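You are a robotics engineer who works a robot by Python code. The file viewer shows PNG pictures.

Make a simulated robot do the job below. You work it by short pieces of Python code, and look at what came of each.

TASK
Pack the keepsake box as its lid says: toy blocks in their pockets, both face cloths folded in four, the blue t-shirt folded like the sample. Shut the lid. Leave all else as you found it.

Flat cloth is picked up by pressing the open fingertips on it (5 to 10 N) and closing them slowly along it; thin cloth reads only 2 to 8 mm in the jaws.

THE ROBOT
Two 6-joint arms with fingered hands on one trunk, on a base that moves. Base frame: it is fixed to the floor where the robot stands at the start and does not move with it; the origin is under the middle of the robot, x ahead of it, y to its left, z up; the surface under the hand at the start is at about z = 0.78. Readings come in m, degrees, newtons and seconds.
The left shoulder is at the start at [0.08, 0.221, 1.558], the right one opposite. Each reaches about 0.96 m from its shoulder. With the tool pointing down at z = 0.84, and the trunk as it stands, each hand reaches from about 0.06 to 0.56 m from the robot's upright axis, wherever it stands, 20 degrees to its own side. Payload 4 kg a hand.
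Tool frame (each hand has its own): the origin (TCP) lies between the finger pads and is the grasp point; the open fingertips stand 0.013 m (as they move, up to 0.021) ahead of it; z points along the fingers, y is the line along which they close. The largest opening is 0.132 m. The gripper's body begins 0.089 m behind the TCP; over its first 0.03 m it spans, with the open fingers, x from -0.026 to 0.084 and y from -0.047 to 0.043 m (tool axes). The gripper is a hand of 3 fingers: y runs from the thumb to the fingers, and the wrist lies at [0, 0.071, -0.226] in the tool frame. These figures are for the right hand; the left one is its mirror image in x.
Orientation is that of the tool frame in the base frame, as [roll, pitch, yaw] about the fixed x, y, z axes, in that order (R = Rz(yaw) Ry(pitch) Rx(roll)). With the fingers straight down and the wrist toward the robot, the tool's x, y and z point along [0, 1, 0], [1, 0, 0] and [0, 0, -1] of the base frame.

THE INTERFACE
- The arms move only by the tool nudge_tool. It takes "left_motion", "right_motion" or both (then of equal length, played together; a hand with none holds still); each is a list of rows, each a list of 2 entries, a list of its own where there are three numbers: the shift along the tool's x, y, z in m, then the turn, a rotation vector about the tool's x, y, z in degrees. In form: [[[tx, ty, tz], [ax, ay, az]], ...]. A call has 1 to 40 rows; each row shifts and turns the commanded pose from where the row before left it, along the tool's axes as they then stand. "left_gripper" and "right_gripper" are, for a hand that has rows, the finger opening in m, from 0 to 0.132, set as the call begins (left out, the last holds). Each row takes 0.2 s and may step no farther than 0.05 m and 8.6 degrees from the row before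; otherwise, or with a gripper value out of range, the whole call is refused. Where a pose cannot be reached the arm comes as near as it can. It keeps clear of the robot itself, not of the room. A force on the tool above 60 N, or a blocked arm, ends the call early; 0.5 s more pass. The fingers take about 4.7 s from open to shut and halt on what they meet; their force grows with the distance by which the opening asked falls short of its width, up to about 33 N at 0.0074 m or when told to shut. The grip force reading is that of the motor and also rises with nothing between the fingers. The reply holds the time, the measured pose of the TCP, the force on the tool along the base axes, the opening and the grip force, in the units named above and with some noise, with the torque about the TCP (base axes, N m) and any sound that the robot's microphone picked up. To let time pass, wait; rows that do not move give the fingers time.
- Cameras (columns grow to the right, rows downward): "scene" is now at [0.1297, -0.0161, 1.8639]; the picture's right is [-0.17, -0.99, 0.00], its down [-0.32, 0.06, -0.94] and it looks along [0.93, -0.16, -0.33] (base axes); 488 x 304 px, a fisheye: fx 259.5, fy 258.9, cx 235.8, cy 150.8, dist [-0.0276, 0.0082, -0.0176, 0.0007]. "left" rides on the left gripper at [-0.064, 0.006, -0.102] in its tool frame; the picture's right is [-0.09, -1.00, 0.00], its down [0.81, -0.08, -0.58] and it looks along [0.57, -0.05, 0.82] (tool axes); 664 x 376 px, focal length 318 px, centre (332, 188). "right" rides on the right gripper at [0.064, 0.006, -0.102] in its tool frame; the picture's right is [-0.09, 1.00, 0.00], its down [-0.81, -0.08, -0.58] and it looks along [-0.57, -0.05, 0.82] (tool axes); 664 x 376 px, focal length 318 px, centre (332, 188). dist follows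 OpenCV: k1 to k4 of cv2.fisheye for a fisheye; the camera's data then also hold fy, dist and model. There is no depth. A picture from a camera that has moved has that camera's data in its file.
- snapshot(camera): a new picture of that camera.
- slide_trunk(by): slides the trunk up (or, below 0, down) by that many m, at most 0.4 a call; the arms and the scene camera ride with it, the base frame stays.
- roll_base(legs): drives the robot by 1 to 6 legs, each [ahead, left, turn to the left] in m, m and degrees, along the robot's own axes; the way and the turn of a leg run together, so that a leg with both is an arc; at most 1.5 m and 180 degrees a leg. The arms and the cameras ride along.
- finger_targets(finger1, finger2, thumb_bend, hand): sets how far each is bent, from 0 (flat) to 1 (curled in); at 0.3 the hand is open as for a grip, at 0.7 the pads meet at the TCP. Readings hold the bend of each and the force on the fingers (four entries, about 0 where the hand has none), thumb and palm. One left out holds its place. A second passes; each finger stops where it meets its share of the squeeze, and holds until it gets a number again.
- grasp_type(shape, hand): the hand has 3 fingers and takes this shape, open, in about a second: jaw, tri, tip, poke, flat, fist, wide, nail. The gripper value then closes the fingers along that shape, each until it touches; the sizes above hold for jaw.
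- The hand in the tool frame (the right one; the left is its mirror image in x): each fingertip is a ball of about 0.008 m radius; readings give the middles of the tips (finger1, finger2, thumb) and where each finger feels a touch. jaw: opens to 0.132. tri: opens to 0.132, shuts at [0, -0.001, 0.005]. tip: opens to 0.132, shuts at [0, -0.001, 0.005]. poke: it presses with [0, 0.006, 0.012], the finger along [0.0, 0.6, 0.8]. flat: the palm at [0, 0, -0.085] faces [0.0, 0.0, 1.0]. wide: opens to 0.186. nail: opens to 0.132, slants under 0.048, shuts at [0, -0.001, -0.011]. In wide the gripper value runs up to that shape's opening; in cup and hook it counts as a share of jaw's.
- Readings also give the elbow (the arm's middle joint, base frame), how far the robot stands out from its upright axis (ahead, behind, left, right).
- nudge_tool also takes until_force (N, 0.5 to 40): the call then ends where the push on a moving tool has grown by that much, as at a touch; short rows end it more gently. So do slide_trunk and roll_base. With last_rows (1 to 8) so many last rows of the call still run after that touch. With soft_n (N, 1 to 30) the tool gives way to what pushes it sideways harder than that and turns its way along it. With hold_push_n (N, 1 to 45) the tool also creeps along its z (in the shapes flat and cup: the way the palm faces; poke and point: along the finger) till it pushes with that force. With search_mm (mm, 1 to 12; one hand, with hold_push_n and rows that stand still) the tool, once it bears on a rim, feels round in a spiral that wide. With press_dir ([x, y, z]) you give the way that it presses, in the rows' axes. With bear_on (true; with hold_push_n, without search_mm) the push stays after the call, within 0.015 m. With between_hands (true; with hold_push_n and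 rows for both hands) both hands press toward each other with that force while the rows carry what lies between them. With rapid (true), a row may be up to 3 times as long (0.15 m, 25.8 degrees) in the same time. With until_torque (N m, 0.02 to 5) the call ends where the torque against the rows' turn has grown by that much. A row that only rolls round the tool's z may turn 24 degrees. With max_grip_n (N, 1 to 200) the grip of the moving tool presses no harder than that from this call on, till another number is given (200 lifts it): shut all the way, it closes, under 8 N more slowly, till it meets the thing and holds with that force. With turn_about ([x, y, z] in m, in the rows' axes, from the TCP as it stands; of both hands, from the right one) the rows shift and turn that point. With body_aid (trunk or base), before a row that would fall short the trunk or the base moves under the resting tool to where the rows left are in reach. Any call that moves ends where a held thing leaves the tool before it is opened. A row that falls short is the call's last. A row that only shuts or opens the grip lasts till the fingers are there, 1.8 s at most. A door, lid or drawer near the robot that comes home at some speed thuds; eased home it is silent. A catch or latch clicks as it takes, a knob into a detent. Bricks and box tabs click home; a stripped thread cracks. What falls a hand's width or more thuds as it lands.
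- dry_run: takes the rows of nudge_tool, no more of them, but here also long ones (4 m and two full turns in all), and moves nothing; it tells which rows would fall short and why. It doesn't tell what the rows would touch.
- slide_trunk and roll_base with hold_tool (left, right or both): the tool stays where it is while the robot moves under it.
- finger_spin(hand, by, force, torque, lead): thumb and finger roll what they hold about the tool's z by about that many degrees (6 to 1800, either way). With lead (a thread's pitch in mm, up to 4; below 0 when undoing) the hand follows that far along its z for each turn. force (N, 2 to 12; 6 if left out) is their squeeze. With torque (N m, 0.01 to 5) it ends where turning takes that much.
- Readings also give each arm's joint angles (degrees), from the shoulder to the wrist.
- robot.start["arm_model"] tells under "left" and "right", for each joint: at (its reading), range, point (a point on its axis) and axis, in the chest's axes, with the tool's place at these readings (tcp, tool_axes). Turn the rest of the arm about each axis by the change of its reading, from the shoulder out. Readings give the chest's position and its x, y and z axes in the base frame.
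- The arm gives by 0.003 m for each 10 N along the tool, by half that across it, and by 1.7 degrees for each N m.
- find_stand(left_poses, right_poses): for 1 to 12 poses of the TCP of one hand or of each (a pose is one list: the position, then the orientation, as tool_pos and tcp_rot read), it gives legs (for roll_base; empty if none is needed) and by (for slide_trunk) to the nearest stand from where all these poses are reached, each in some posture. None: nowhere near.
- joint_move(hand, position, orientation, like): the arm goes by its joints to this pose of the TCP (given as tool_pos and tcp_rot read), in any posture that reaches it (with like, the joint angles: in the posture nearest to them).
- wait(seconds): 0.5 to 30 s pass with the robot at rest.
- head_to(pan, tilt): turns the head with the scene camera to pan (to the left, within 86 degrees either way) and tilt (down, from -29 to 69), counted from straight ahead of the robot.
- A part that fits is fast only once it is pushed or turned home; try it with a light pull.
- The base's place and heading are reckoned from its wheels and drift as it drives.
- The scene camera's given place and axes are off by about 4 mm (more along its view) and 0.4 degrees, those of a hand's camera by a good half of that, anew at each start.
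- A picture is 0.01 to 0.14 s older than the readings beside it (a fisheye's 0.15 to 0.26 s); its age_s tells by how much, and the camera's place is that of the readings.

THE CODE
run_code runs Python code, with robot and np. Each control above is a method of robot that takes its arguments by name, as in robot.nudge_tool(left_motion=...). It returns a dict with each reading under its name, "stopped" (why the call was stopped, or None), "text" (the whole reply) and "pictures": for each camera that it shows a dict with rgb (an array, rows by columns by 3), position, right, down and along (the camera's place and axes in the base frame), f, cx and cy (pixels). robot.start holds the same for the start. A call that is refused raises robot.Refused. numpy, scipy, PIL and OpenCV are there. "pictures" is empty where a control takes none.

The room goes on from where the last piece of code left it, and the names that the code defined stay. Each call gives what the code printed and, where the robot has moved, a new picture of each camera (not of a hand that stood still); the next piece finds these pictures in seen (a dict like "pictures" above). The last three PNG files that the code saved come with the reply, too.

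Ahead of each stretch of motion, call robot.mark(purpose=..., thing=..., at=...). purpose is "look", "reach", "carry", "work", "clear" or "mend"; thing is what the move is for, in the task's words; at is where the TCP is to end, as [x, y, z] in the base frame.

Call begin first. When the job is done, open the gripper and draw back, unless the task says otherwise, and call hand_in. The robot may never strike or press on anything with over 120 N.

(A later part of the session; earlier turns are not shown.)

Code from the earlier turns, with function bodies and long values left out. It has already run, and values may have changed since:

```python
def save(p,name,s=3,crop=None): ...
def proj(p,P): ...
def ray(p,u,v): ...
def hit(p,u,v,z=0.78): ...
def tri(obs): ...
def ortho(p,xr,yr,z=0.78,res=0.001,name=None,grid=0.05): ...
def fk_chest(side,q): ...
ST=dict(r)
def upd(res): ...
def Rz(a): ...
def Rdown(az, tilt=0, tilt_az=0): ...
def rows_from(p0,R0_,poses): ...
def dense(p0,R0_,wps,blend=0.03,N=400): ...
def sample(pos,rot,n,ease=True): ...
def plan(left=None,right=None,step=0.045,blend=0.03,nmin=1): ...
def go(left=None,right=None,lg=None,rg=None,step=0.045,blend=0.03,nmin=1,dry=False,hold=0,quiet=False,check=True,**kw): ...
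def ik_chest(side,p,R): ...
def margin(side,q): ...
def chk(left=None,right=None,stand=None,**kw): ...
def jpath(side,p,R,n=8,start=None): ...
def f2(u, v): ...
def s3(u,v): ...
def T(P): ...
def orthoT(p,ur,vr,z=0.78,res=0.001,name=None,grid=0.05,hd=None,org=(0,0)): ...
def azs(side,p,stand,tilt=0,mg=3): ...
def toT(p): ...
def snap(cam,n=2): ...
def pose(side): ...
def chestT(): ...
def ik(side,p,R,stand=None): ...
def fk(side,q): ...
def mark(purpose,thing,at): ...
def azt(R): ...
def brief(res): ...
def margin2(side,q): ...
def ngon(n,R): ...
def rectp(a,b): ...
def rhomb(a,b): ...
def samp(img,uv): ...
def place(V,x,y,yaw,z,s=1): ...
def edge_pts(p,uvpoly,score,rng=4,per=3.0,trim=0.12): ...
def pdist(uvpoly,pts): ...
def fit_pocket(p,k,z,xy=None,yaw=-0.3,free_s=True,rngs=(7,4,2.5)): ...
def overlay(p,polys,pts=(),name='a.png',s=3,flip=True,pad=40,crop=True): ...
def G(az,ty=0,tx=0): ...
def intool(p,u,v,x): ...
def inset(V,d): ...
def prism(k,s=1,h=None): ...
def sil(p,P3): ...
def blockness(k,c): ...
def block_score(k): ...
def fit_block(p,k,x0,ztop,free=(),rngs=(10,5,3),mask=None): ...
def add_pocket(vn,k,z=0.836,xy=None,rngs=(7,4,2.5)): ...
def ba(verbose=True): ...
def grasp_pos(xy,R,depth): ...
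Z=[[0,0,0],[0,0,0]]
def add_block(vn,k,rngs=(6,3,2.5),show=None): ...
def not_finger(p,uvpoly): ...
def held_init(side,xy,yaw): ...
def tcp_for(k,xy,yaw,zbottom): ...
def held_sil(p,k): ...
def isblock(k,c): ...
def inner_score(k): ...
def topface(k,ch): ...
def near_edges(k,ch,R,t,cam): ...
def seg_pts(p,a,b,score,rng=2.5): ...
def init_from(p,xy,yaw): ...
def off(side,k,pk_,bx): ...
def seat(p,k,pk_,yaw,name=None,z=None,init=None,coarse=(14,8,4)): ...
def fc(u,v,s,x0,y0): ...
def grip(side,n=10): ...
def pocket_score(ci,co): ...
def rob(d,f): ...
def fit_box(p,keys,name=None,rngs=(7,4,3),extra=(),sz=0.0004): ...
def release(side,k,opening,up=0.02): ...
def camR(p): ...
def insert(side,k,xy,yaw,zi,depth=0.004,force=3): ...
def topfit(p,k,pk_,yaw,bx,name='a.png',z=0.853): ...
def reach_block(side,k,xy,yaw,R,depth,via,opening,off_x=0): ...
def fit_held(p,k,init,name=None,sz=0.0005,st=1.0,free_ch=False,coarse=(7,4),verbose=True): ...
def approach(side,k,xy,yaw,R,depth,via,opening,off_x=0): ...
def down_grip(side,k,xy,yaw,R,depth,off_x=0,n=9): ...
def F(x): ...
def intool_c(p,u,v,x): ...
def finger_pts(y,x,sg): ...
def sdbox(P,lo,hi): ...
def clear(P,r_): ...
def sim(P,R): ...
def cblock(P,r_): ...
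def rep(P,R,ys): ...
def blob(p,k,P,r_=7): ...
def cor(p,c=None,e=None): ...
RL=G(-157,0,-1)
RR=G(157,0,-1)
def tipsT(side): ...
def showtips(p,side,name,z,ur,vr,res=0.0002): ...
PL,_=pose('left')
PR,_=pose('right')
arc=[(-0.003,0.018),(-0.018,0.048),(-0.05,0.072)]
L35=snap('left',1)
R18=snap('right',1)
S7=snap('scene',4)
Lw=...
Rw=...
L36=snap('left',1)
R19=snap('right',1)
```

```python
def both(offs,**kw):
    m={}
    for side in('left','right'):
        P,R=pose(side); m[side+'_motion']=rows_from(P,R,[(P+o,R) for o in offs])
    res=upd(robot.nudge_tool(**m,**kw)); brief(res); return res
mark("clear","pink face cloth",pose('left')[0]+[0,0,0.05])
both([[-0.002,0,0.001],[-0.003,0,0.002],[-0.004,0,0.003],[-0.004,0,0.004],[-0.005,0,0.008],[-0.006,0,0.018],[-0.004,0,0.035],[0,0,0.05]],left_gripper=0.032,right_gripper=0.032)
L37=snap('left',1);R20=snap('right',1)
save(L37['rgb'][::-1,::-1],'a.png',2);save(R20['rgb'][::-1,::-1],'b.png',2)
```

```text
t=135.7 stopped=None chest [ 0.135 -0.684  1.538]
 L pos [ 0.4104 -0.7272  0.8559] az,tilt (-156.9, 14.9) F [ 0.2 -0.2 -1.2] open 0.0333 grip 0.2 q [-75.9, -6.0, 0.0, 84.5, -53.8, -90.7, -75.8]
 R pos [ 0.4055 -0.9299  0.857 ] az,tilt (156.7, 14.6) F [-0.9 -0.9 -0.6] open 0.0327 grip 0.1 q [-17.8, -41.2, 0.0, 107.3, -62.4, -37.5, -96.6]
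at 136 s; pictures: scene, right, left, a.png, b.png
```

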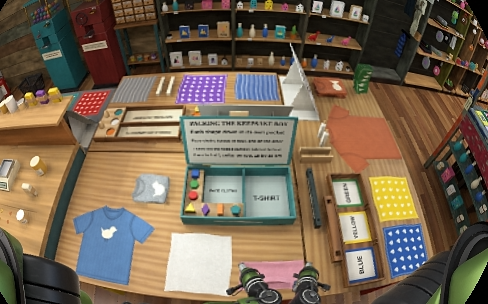

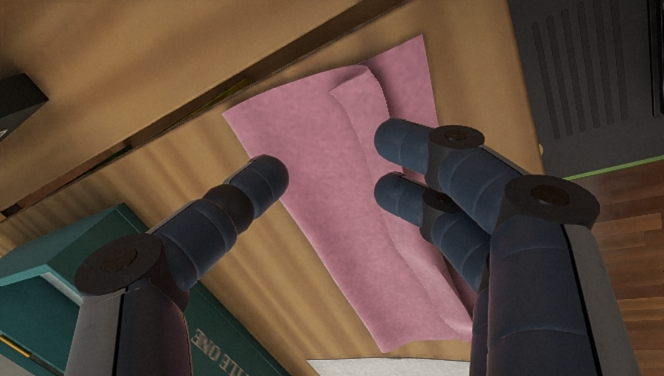

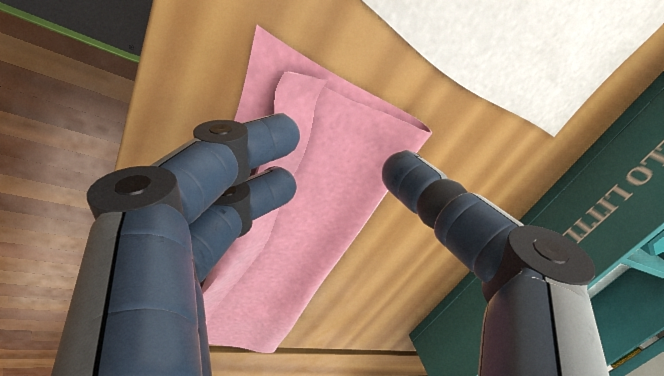

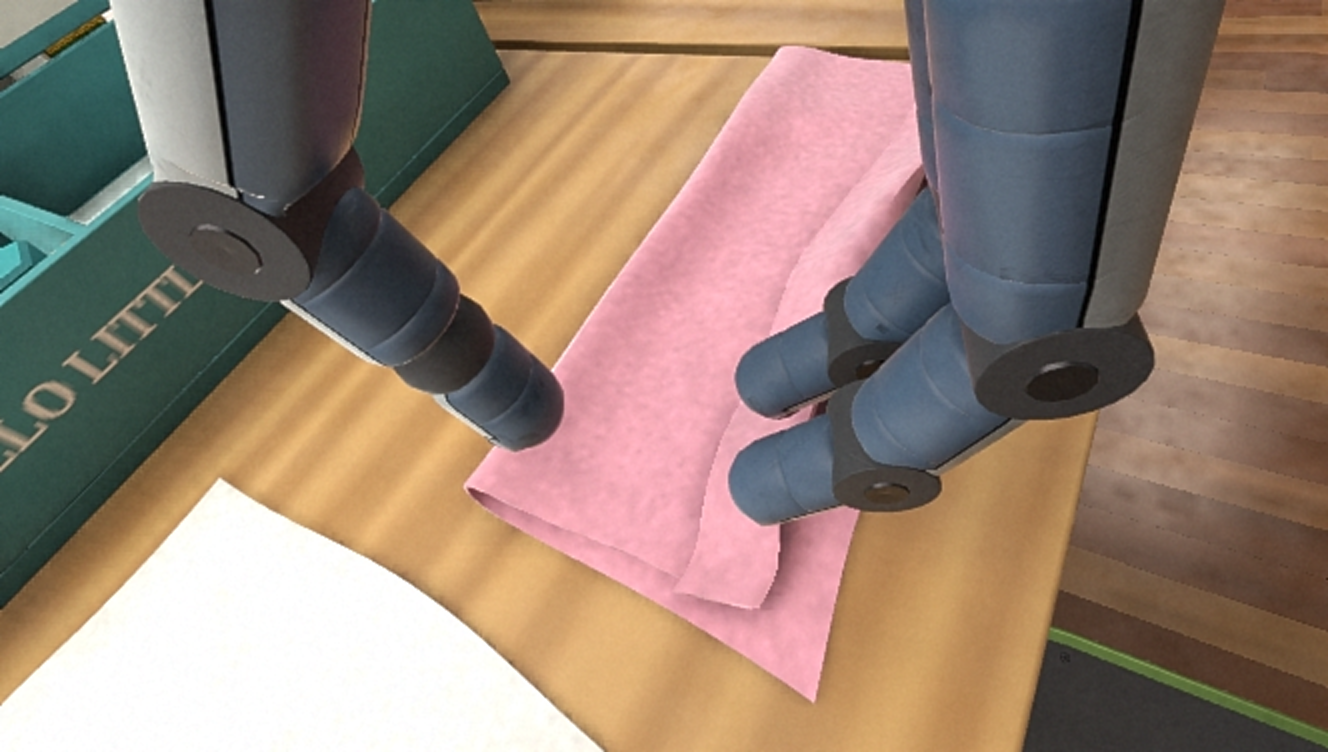

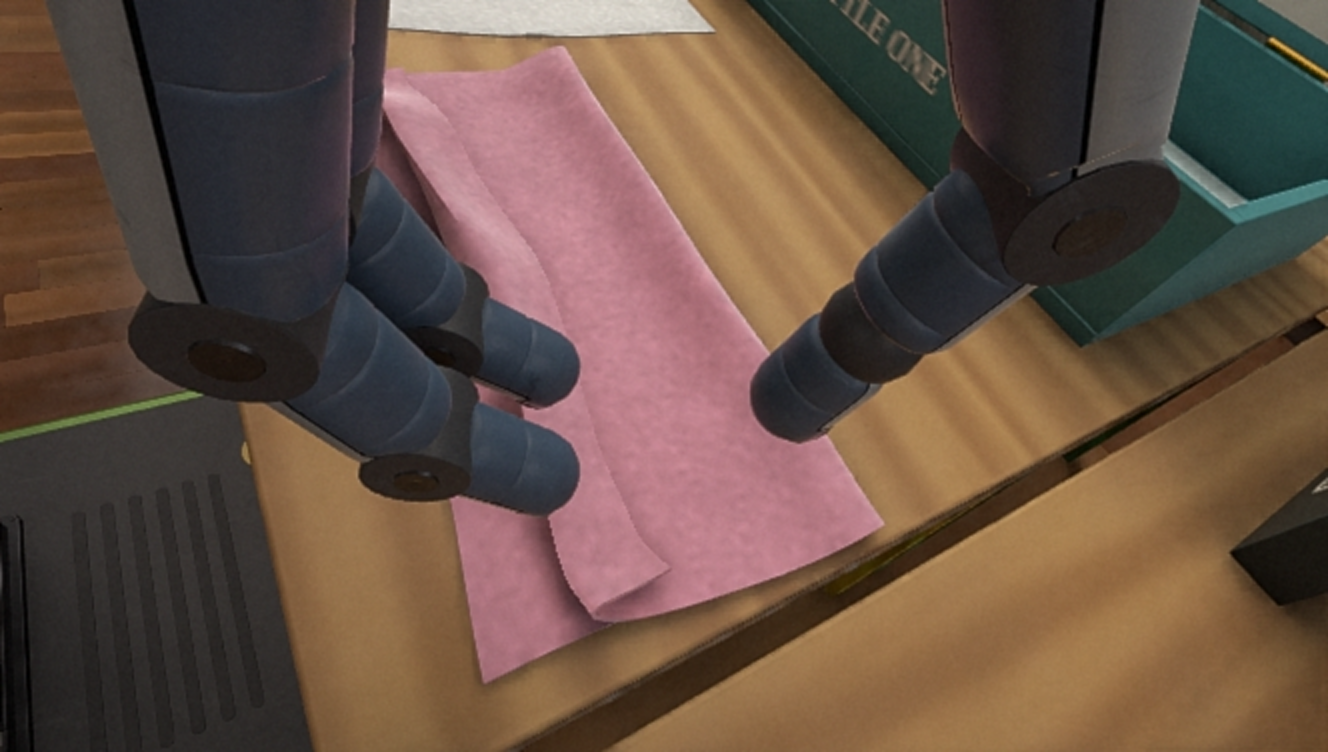

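```python
cL=cor(L37);cR=cor(R20)
print(tri([(cL,*f2(675,594)),(cR,*f2(404,69))]))
print(tri([(cL,*f2(467,487)),(cR,*f2(564,47))]),tri([(cL,*f2(781,47)),(cR,*f2(884,523))]))
ortho(cL,(0.34,0.52),(-0.99,-0.67),0.792,res=0.0003,name='a.png',grid=0.02);
ortho(cR,(0.34,0.52),(-0.99,-0.67),0.792,res=0.0003,name='b.png',grid=0.02);
```

```text
(array([ 0.41493263, -0.70802861,  0.78593427]), [0.0015162822759881014, 0.001516282275988212])
(array([ 0.48850475, -0.70838627,  0.79435538]), [0.0013582779526367956, 0.0013582779526366334]) (array([ 0.48834894, -0.96149227,  0.78891315]), [0.0010642795344305764, 0.0010642795344306358])
at 136 s; pictures: a.png, b.png
```

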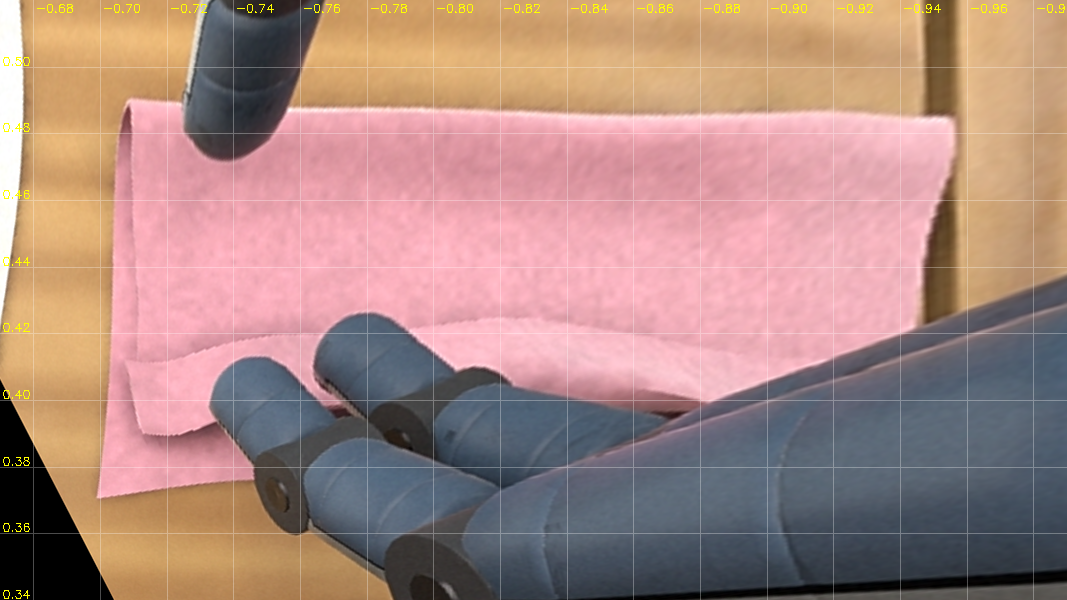

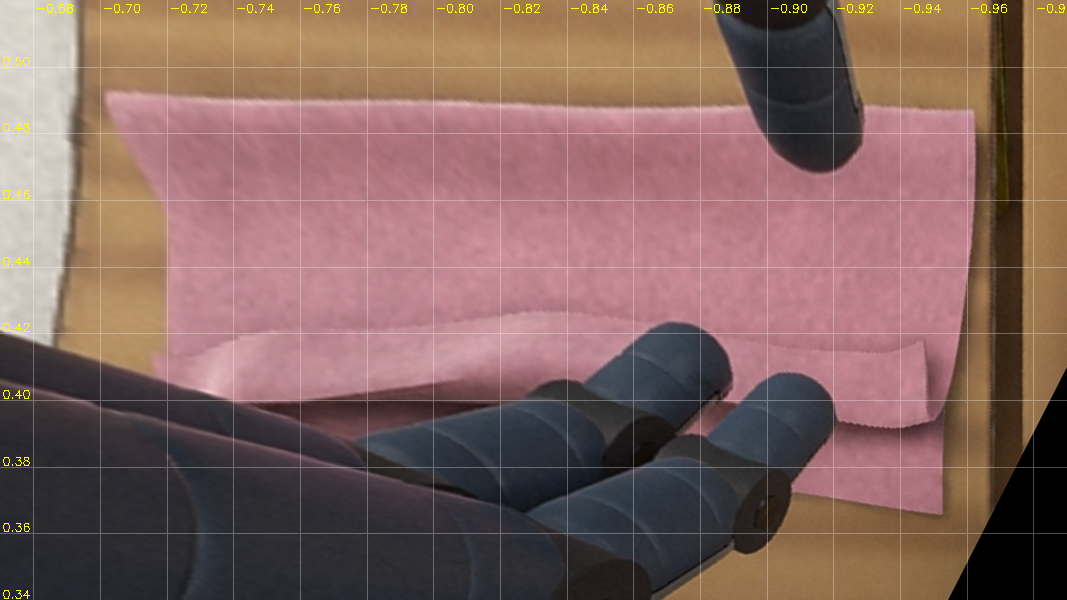

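```python
def thumb_pose(side,xyz,R,y=-0.039): return (np.array(xyz)-R.apply([0,y,0.004]),R)
RL2=G(-168,0,-12);RR2=G(168,0,-12)
Lw=[thumb_pose('left',p,RL2) for p in([0.447,-0.742,0.812],[0.440,-0.742,0.7945])]
Rw=[thumb_pose('right',p,RR2) for p in([0.443,-0.912,0.812],[0.436,-0.912,0.7945])]
chk(Lw,Rw)
mark("mend","curled edge of the pink face cloth",Lw[-1][0])
go(Lw,Rw,lg=0.06,rg=0.06,step=0.025,blend=0.008)
print(tipsT('left').round(4),tipsT('right').round(4))
Lw=[thumb_pose('left',[0.395,-0.742,0.7945],RL2)];Rw=[thumb_pose('right',[0.391,-0.912,0.7945],RR2)]
go(Lw,Rw,step=0.012)
L38=snap('left',1);R21=snap('right',1)
save(L38['rgb'][::-1,::-1],'a.png',2);save(R21['rgb'][::-1,::-1],'b.png',2)
```

```text
left margins [27, 32, 37, 41, 44, 46] end [ -60.   -3.    0.   79.  -28.  -69. -100.]
right margins [26, 28, 27, 15, 9, 10] end [  -1.  -28.    0.   99.   -9.  -44. -161.]
t=137.7 stopped=None chest [ 0.136 -0.684  1.538]
 L pos [ 0.4045 -0.7497  0.8064] az,tilt (-167.7, 11.7) F [ 0.7  0.2 -0.2] open 0.0597 grip 0.1 q [-60.5, -3.5, 0.0, 79.5, -28.9, -69.6, -98.7]
 R pos [ 0.3997 -0.9043  0.8066] az,tilt (168.0, 11.8) F [ 0.8 -0.8  0.4] open 0.0593 grip 0.1 q [-1.6, -29.0, 0.0, 99.5, -9.6, -43.5, -161.0]
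[[ 0.365  -0.7466  0.8099]
 [ 0.3696 -0.7689  0.8086]
 [ 0.4411 -0.742   0.795 ]] [[ 0.3606 -0.9082  0.8102]
 [ 0.3656 -0.8855  0.8096]
 [ 0.4364 -0.9115  0.7945]]
t=139.4 stopped=None chest [ 0.135 -0.684  1.538]
 L pos [ 0.3586 -0.7494  0.8061] az,tilt (-168.2, 12.1) F [1.1 0.5 0.1] open 0.0597 grip 0.0 q [-67.3, -6.7, 0.0, 82.7, -28.8, -72.4, -93.0]
 R pos [ 0.3542 -0.9042  0.8062] az,tilt (168.0, 11.7) F [ 0.7 -0.7  0.2] open 0.0593 grip 0.0 q [-2.4, -35.1, 0.0, 102.2, -10.8, -40.1, -159.0]
at 139 s; pictures: scene, right, left, a.png, b.png
```

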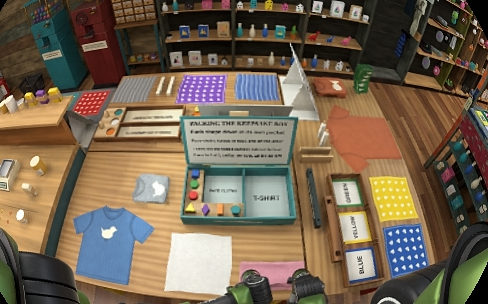

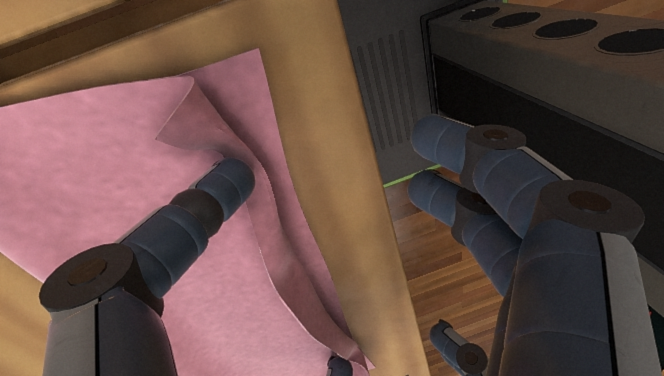

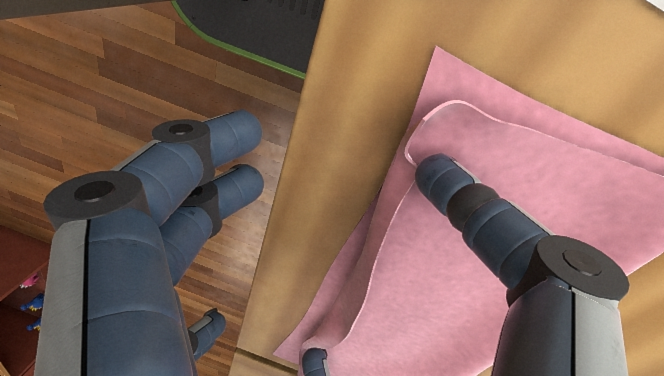

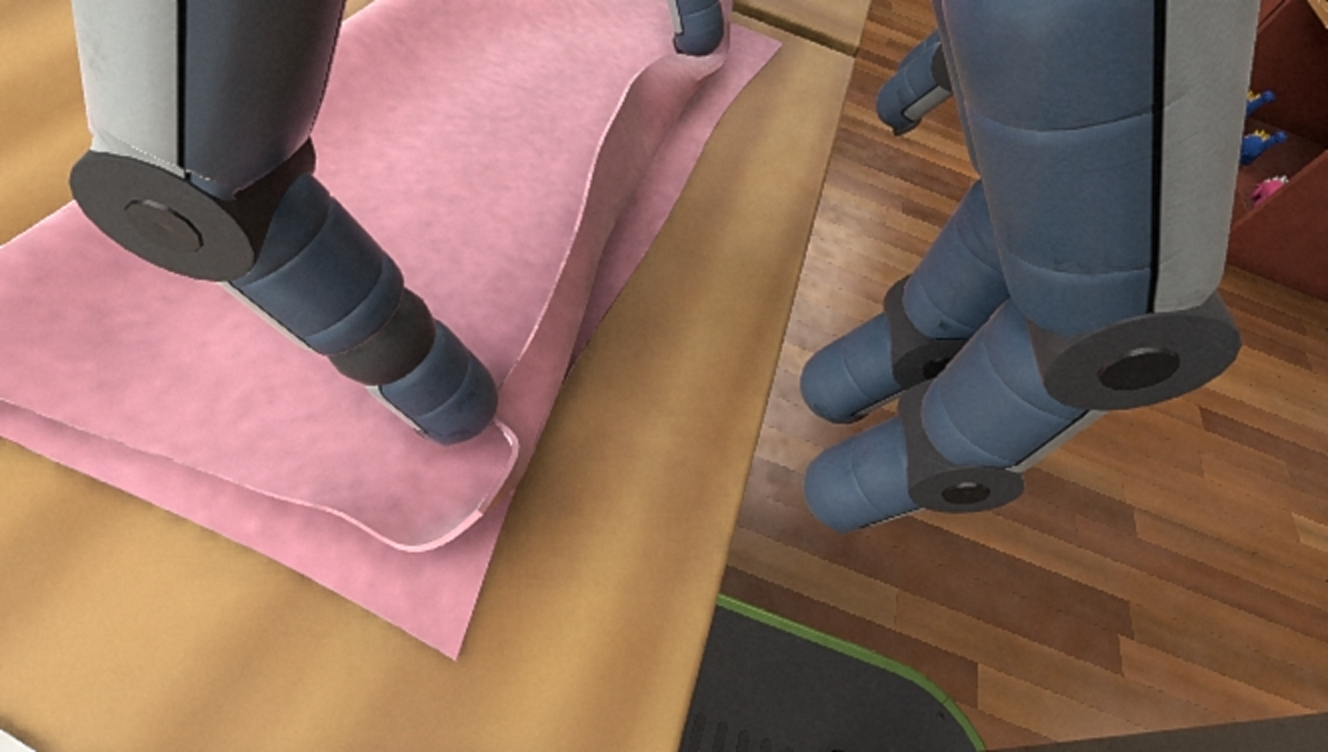

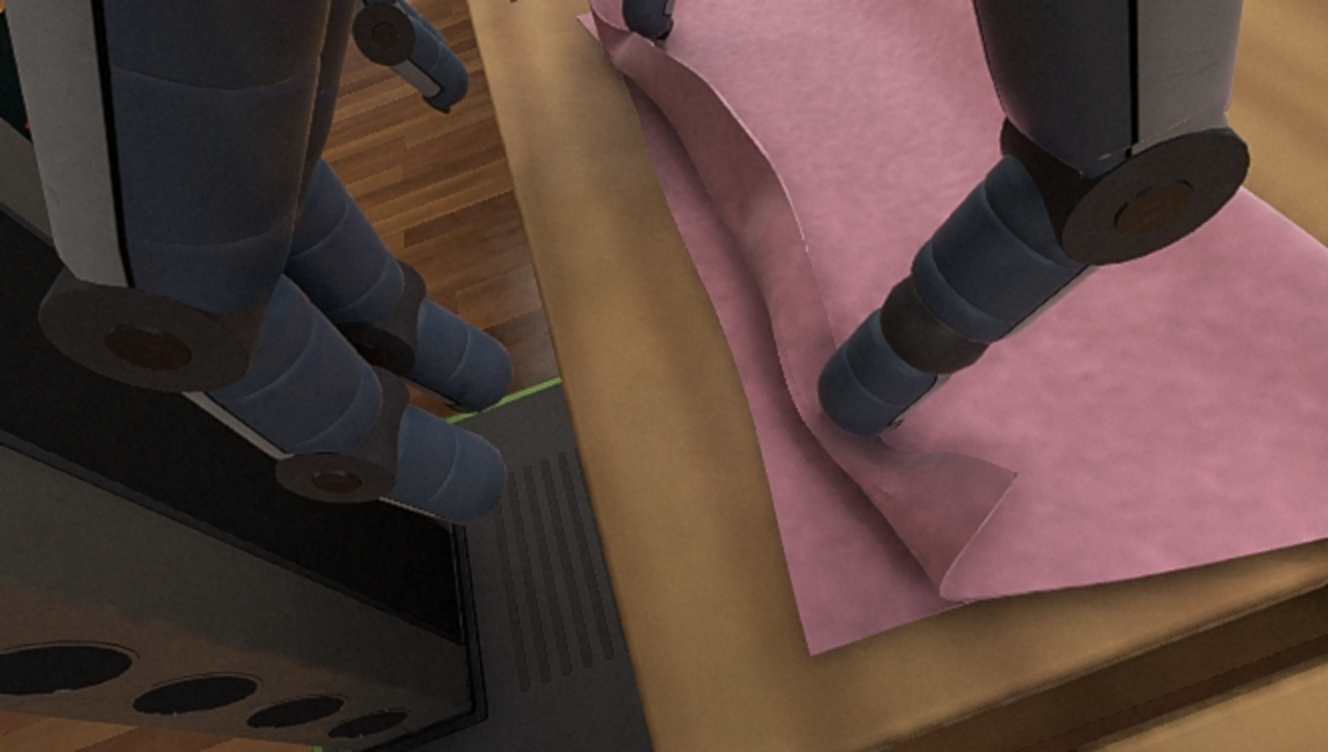

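```python
Lw=[thumb_pose('left',p,RL2) for p in([0.362,-0.738,0.794],[0.353,-0.737,0.80],[0.353,-0.737,0.83])]
Rw=[thumb_pose('right',p,RR2) for p in([0.358,-0.920,0.794],[0.349,-0.922,0.80],[0.349,-0.922,0.83])]
go(Lw,Rw,step=0.012,blend=0.004)
L39=snap('left',1);R22=snap('right',1)
save(L39['rgb'][::-1,::-1],'a.png',2);save(R22['rgb'][::-1,::-1],'b.png',2)
```

```text
t=141.5 stopped=None chest [ 0.135 -0.683  1.538]
 L pos [ 0.3156 -0.7446  0.842 ] az,tilt (-168.2, 12.2) F [ 0.4 -0.   0.3] open 0.0597 grip 0.1 q [-74.5, -11.2, 0.0, 93.1, -28.1, -81.0, -89.5]
 R pos [ 0.3126 -0.9147  0.8419] az,tilt (168.1, 12.3) F [ 1.  -0.5  0. ] open 0.0595 grip 0.1 q [6.2, -43.0, 0.0, 111.5, -3.8, -41.0, -171.7]
at 141 s; pictures: scene, right, left, a.png, b.png
```

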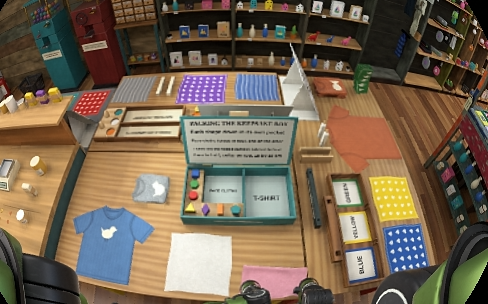

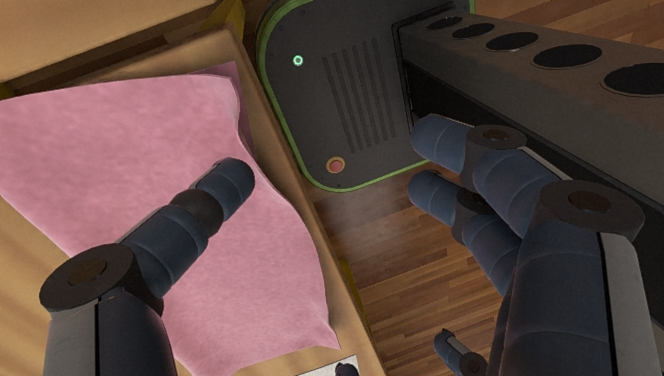

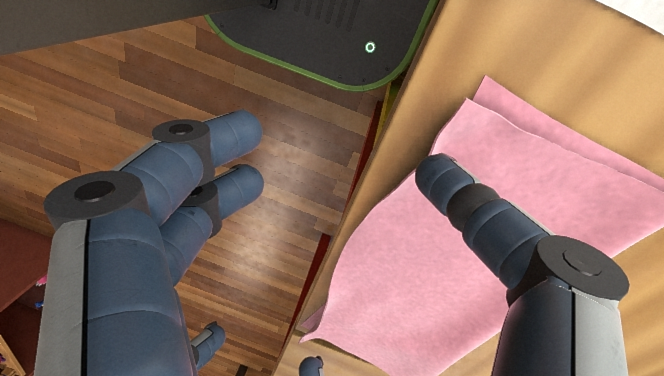

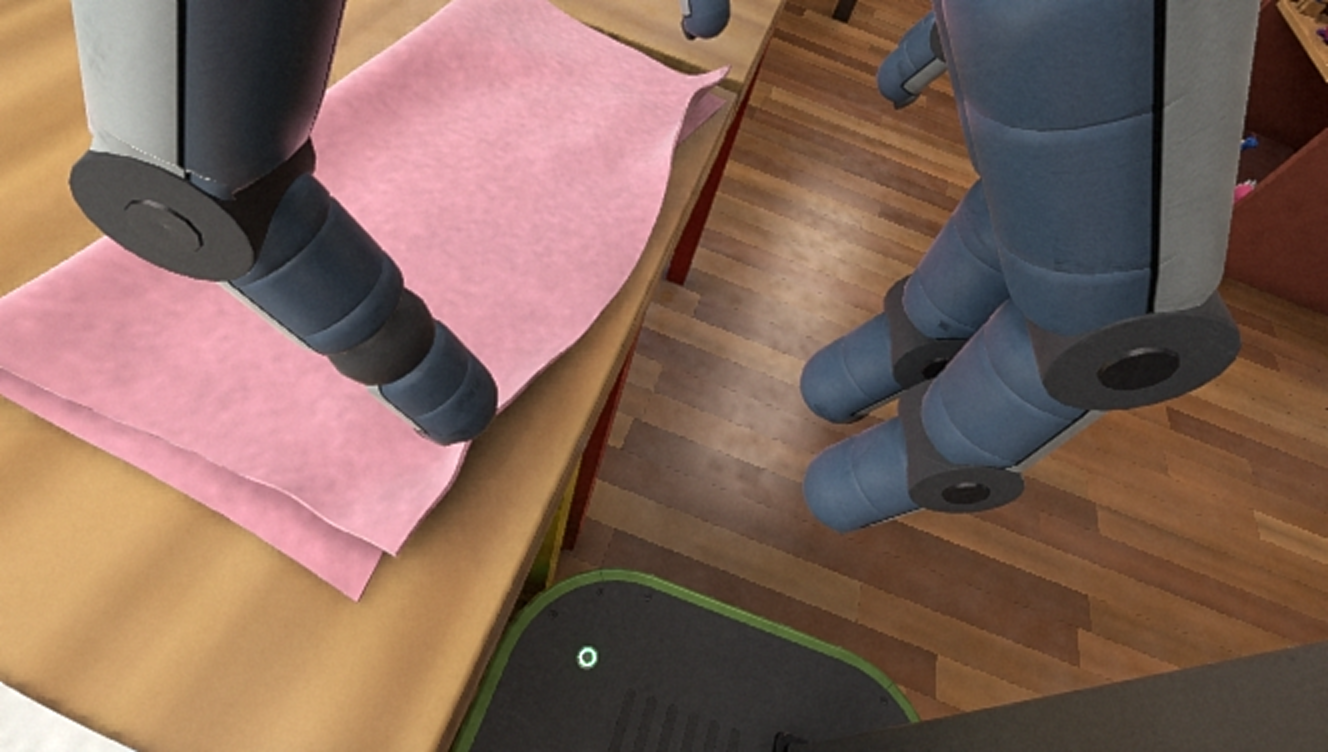

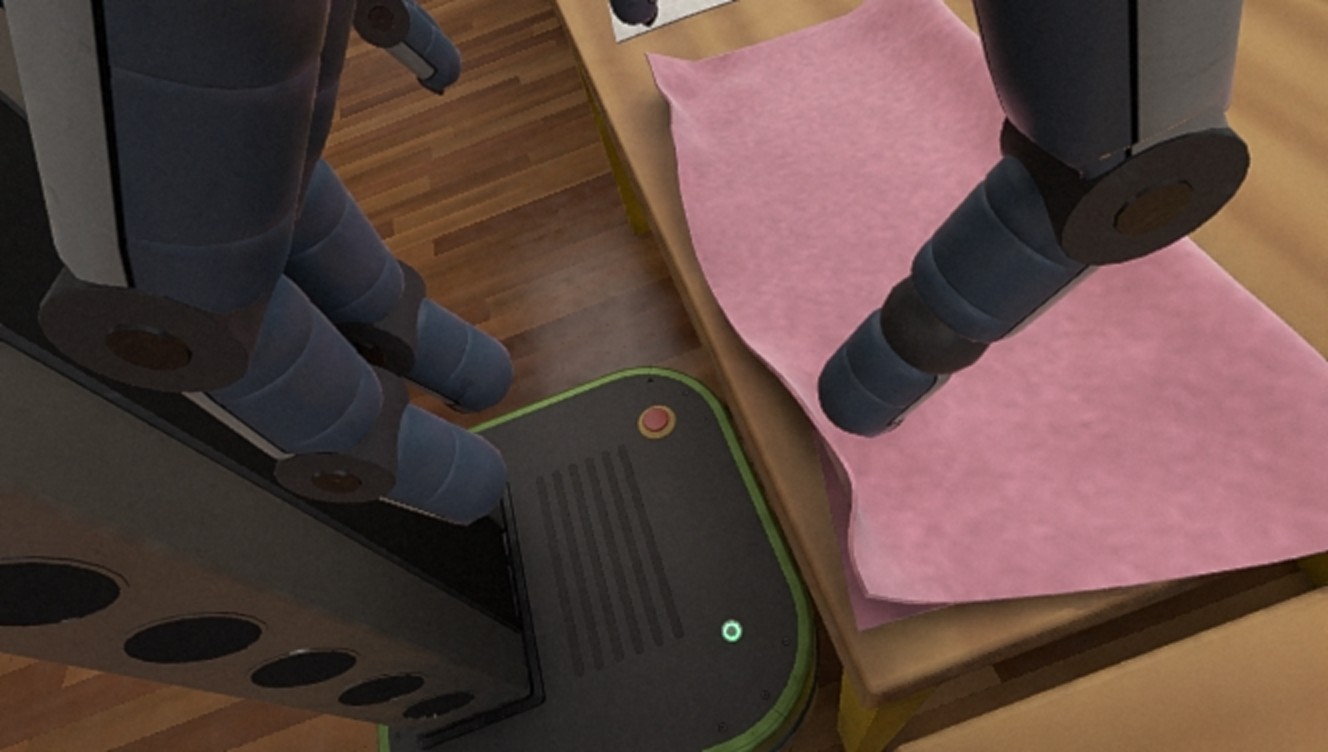

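```python
cL=cor(L39);cR=cor(R22);S8=snap('scene',6)
print('top corners',tri([(cL,*f2(396,555)),(cR,*f2(648,54))]),tri([(cL,*f2(728,67)),(cR,*f2(853,545))]))
ortho(cL,(0.32,0.50),(-0.99,-0.67),0.785,res=0.0003,name='a.png',grid=0.02);
ortho(cR,(0.32,0.50),(-0.99,-0.67),0.785,res=0.0003,name='b.png',grid=0.02);
ortho(cor(S8),(0.31,0.66),(-1.0,-0.38),0.784,res=0.0006,name='c.png',grid=0.02);
```

```text
top corners (array([ 0.35668947, -0.71241832,  0.79599598]), [0.0012727248509880266, 0.0012727248509879418]) (array([ 0.33743974, -0.94173821,  0.80421884]), [0.00149804856325981, 0.0014980485632599366])
at 141 s; pictures: a.png, b.png, c.png
```

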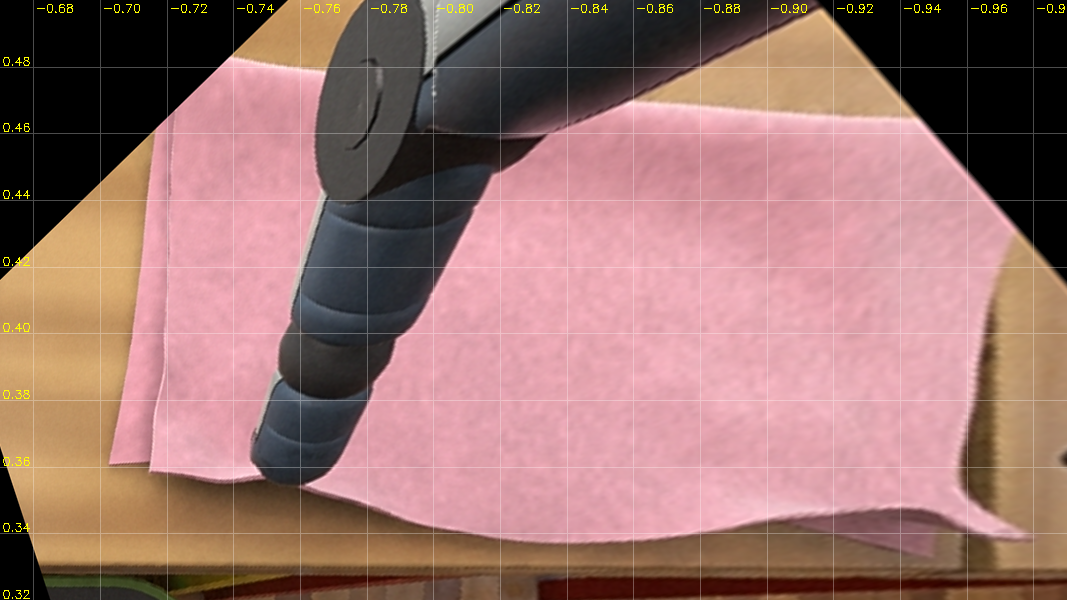

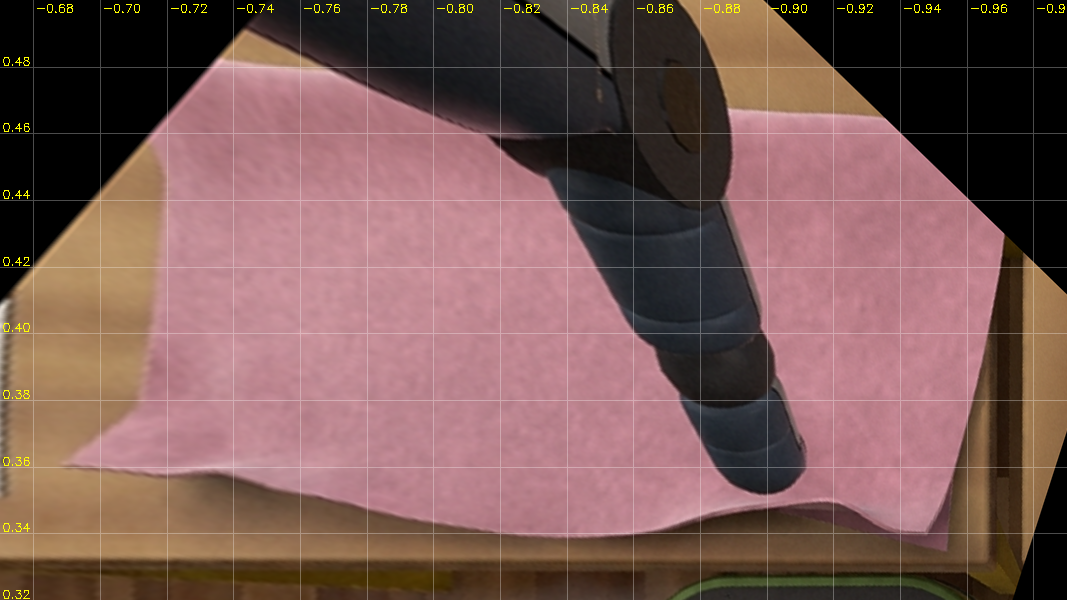

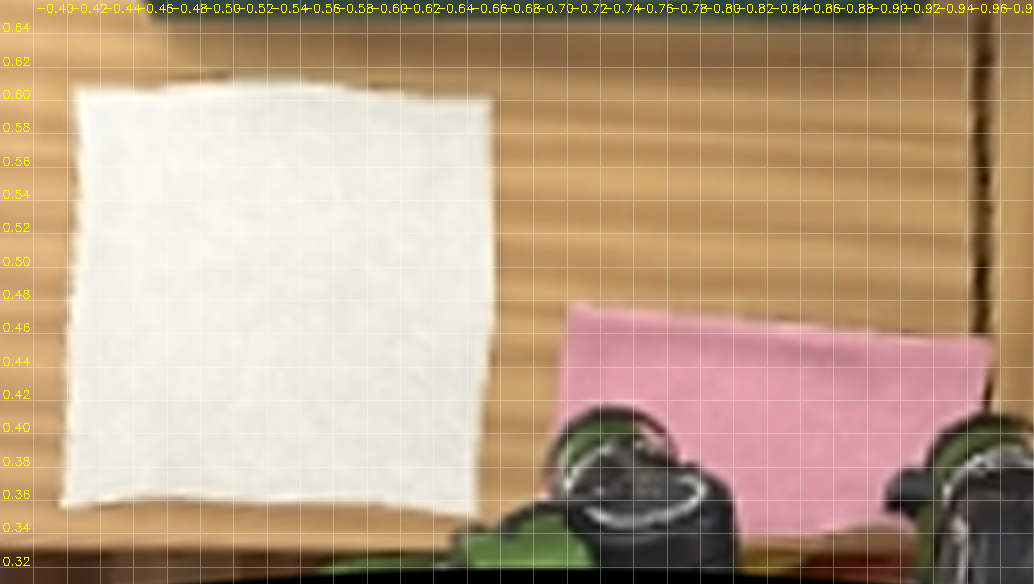

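```python
RL=G(-170,0,-1); RR=G(170,0,-1)
pL=np.array([0.483,-0.452,0.797]); pR=np.array([0.479,-0.649,0.797])
PL,R_=pose('left');PR,R2_=pose('right')
Lw=[(PL+[0.05,0.08,0.015],G(-168,0,-8)),(pL+[0,-0.02,0.045],RL),(pL+[0,0,0.02],RL)]
Rw=[(PR+[0.05,0.07,0.015],G(165,0,-8)),(pR+[0,-0.02,0.045],RR),(pR+[0,0,0.02],RR)]
chk(Lw,Rw)
mark("reach","white face cloth, middle line",pL)
go(Lw,Rw,lg=0.034,rg=0.034,hold=1)
L40=snap('left',2);R23=snap('right',2);S9=snap('scene',6)
showtips(L40,'left','a.png',0.783,(0.33,0.63),(-0.70,-0.40),0.0004); showtips(R23,'right','b.png',0.783,(0.33,0.63),(-0.70,-0.40),0.0004)
ortho(cor(S9),(0.31,0.52),(-1.0,-0.66),0.786,res=0.0004,name='c.png',grid=0.02);
```

```text
left margins [35, 37, 41, 42, 40, 40, 35, 22, 13, 9] end [  -1.  -23.    0.   96.  -11.  -35. -162.]
right margins [17, 27, 31, 35, 40, 45, 50, 50, 51, 52] end [ -52.   -4.    0.   80.  -39.  -62. -103.]
t=144.8 stopped=None chest [ 0.136 -0.682  1.538]
 L pos [ 0.4824 -0.4511  0.8178] az,tilt (-169.8, 0.8) F [-0.2 -1.   0.3] open 0.0333 grip 0.0 q [-0.6, -23.7, 0.0, 96.9, -11.8, -35.0, -162.0]
 R pos [ 0.4784 -0.6483  0.8161] az,tilt (170.2, 1.0) F [ 0.7 -0.3 -0.1] open 0.0340 grip 0.1 q [-53.5, -4.5, 0.0, 80.7, -39.4, -62.9, -102.3]
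at 145 s; pictures: scene, right, left, a.png, b.png, c.png
```

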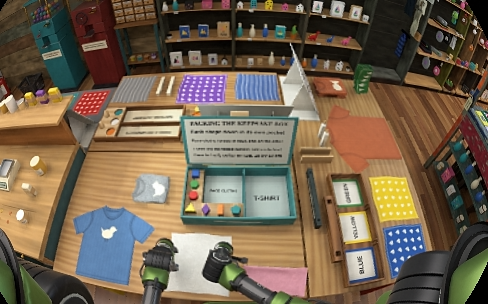

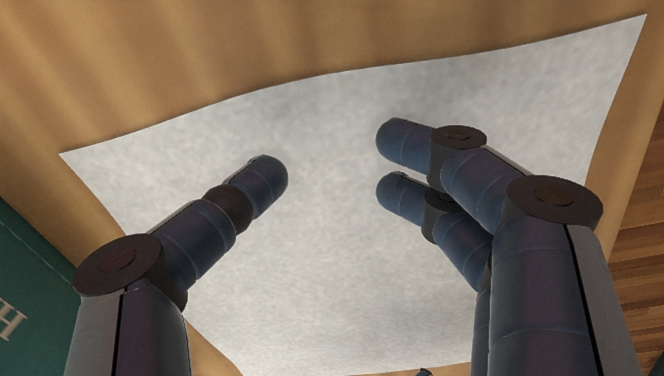

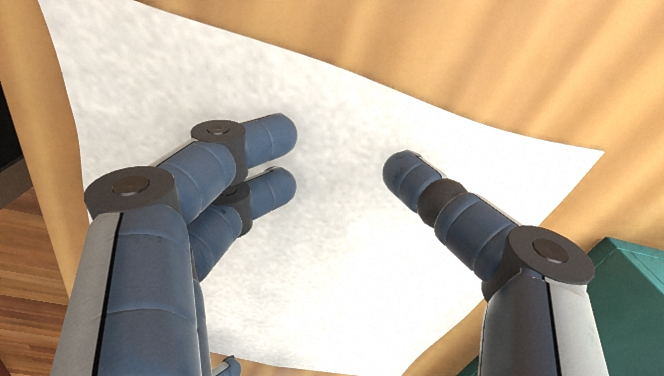

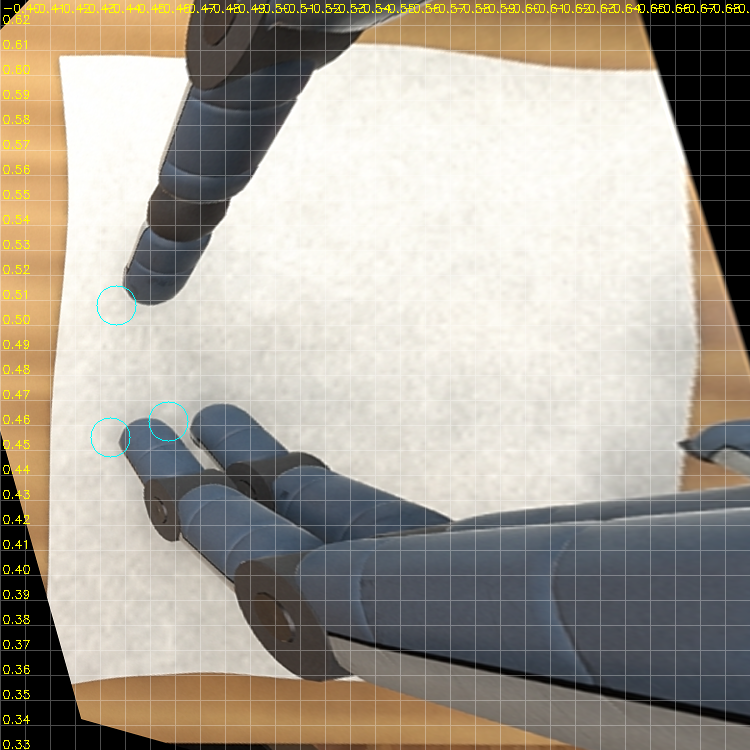

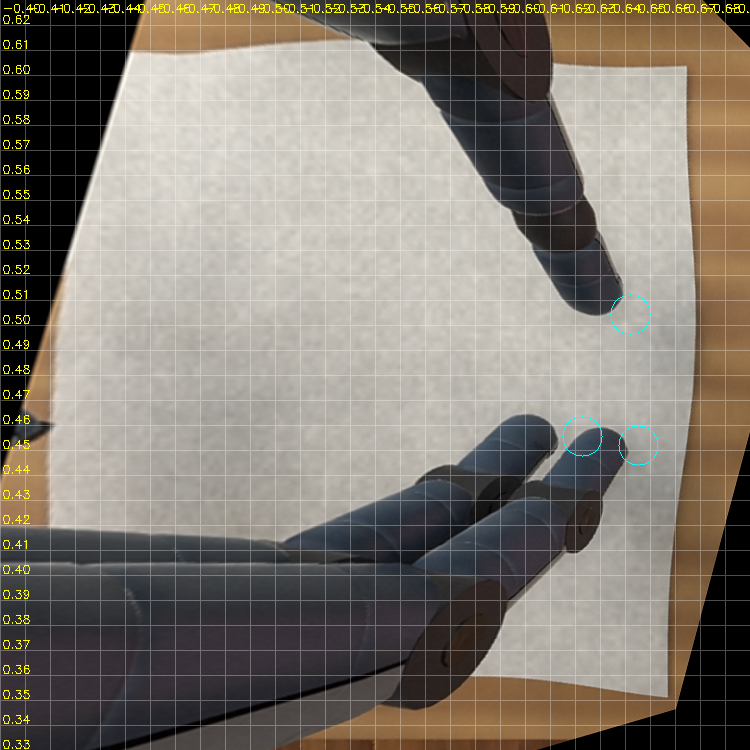

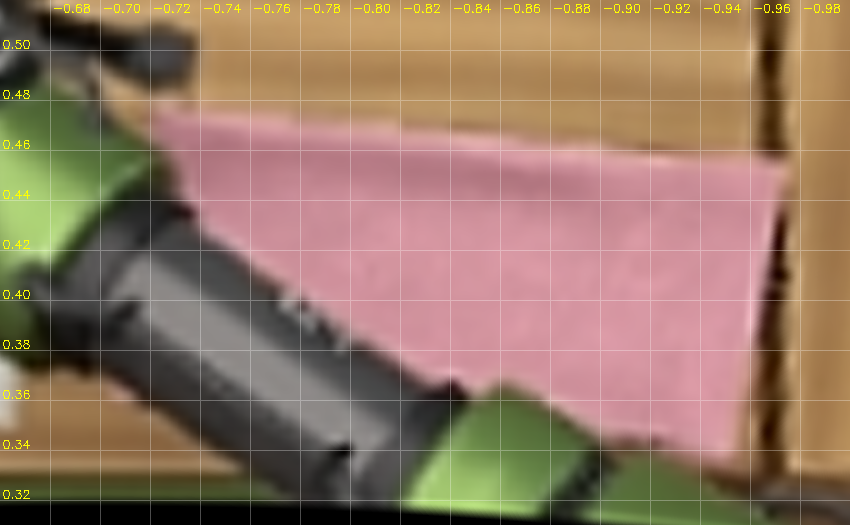

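```python
def pinch(sides,push=7,grip_n=25,npress=3,nclose=3):
    m=lambda n:{s+'_motion':[Z]*n for s in sides}
    res=upd(robot.nudge_tool(**m(npress),hold_push_n=push)); brief(res)
    res=upd(robot.nudge_tool(**m(nclose),hold_push_n=push,max_grip_n=grip_n,**{s+'_gripper':0 for s in sides})); brief(res)
    for s in sides: print(s,ST[s+'_fingertips'],ST[s+'_bend'])
mark("work","pinch the white face cloth",pL)
go([(pL+[0,0,0.003],RL)],[(pR+[-0.001,0,0.003],RR)],step=0.015,check=False,quiet=True)
pinch(['left','right'])
PL,_=pose('left');PR,_=pose('right')
Lw=[(PL+[0,-0.001,0.05],RL),(PL+[-0.035,-0.001,0.135],G(-166,0,0))];Rw=[(PR+[0,0.001,0.05],RR),(PR+[-0.035,0.001,0.135],G(166,0,0))]
chk(Lw,Rw)
mark("work","fold the white face cloth in half",Lw[-1][0])
go(Lw,Rw,step=0.025)
L41=snap('left',1);R24=snap('right',1)
save(L41['rgb'][::-1,::-1],'a.png',2);save(R24['rgb'][::-1,::-1],'b.png',2)
```

```text
t=146.9 stopped=None chest [ 0.135 -0.683  1.538]
 L pos [ 0.4832 -0.4526  0.7953] az,tilt (-169.8, 0.7) F [0.5 0.7 5.6] open 0.0344 grip 0.1 q [-1.1, -22.1, 0.0, 91.6, -13.6, -31.5, -159.7]
 R pos [ 0.4776 -0.6496  0.7951] az,tilt (170.1, 0.7) F [ 0.3 -2.1  7.7] open 0.0346 grip 0.1 q [-53.7, -3.4, 0.0, 75.6, -41.2, -60.0, -98.9]
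t=149.6 stopped=None chest [ 0.135 -0.682  1.538]
 L pos [ 0.4835 -0.453   0.7958] az,tilt (-169.8, 0.8) F [ 0.3 -1.5  6.1] open 0.0000 grip 25.0 q [-1.1, -22.0, 0.0, 91.7, -13.4, -31.8, -159.8]
 R pos [ 0.4779 -0.6479  0.796 ] az,tilt (170.3, 0.8) F [-0.5  1.2  6.6] open 0.0000 grip 24.4 q [-53.5, -3.4, 0.0, 75.8, -40.8, -59.8, -99.4]
left [[-0.0121, 0.0021, 0.0045], [0.0128, 0.0029, 0.0041], [-0.0003, -0.0071, 0.0028]] [0.72, 0.72, 0.73]
right [[0.012, 0.0022, 0.0052], [-0.0123, 0.0012, 0.0053], [-0.0002, -0.006, 0.0025]] [0.72, 0.72, 0.71]
left margins [10, 9, 11, 13, 14] end [  -3.  -33.    0.  121.  -14.  -51. -157.]
right margins [53, 47, 40, 34, 31] end [ -59.  -10.    0.  105.  -38.  -83. -106.]
t=151.7 stopped=None chest [ 0.136 -0.682  1.538]
 L pos [ 0.4474 -0.4536  0.9281] az,tilt (-166.2, 0.5) F [ 0.1 -1.3 -1.1] open 0.0000 grip 24.9 q [-2.9, -33.4, 0.0, 121.4, -13.5, -50.4, -158.3]
 R pos [ 0.4427 -0.6485  0.9282] az,tilt (165.9, 0.2) F [ 0.6  0.4 -0.1] open 0.0000 grip 25.2 q [-59.6, -10.2, 0.0, 105.1, -38.3, -83.7, -105.7]
at 152 s; pictures: scene, right, left, a.png, b.png
```

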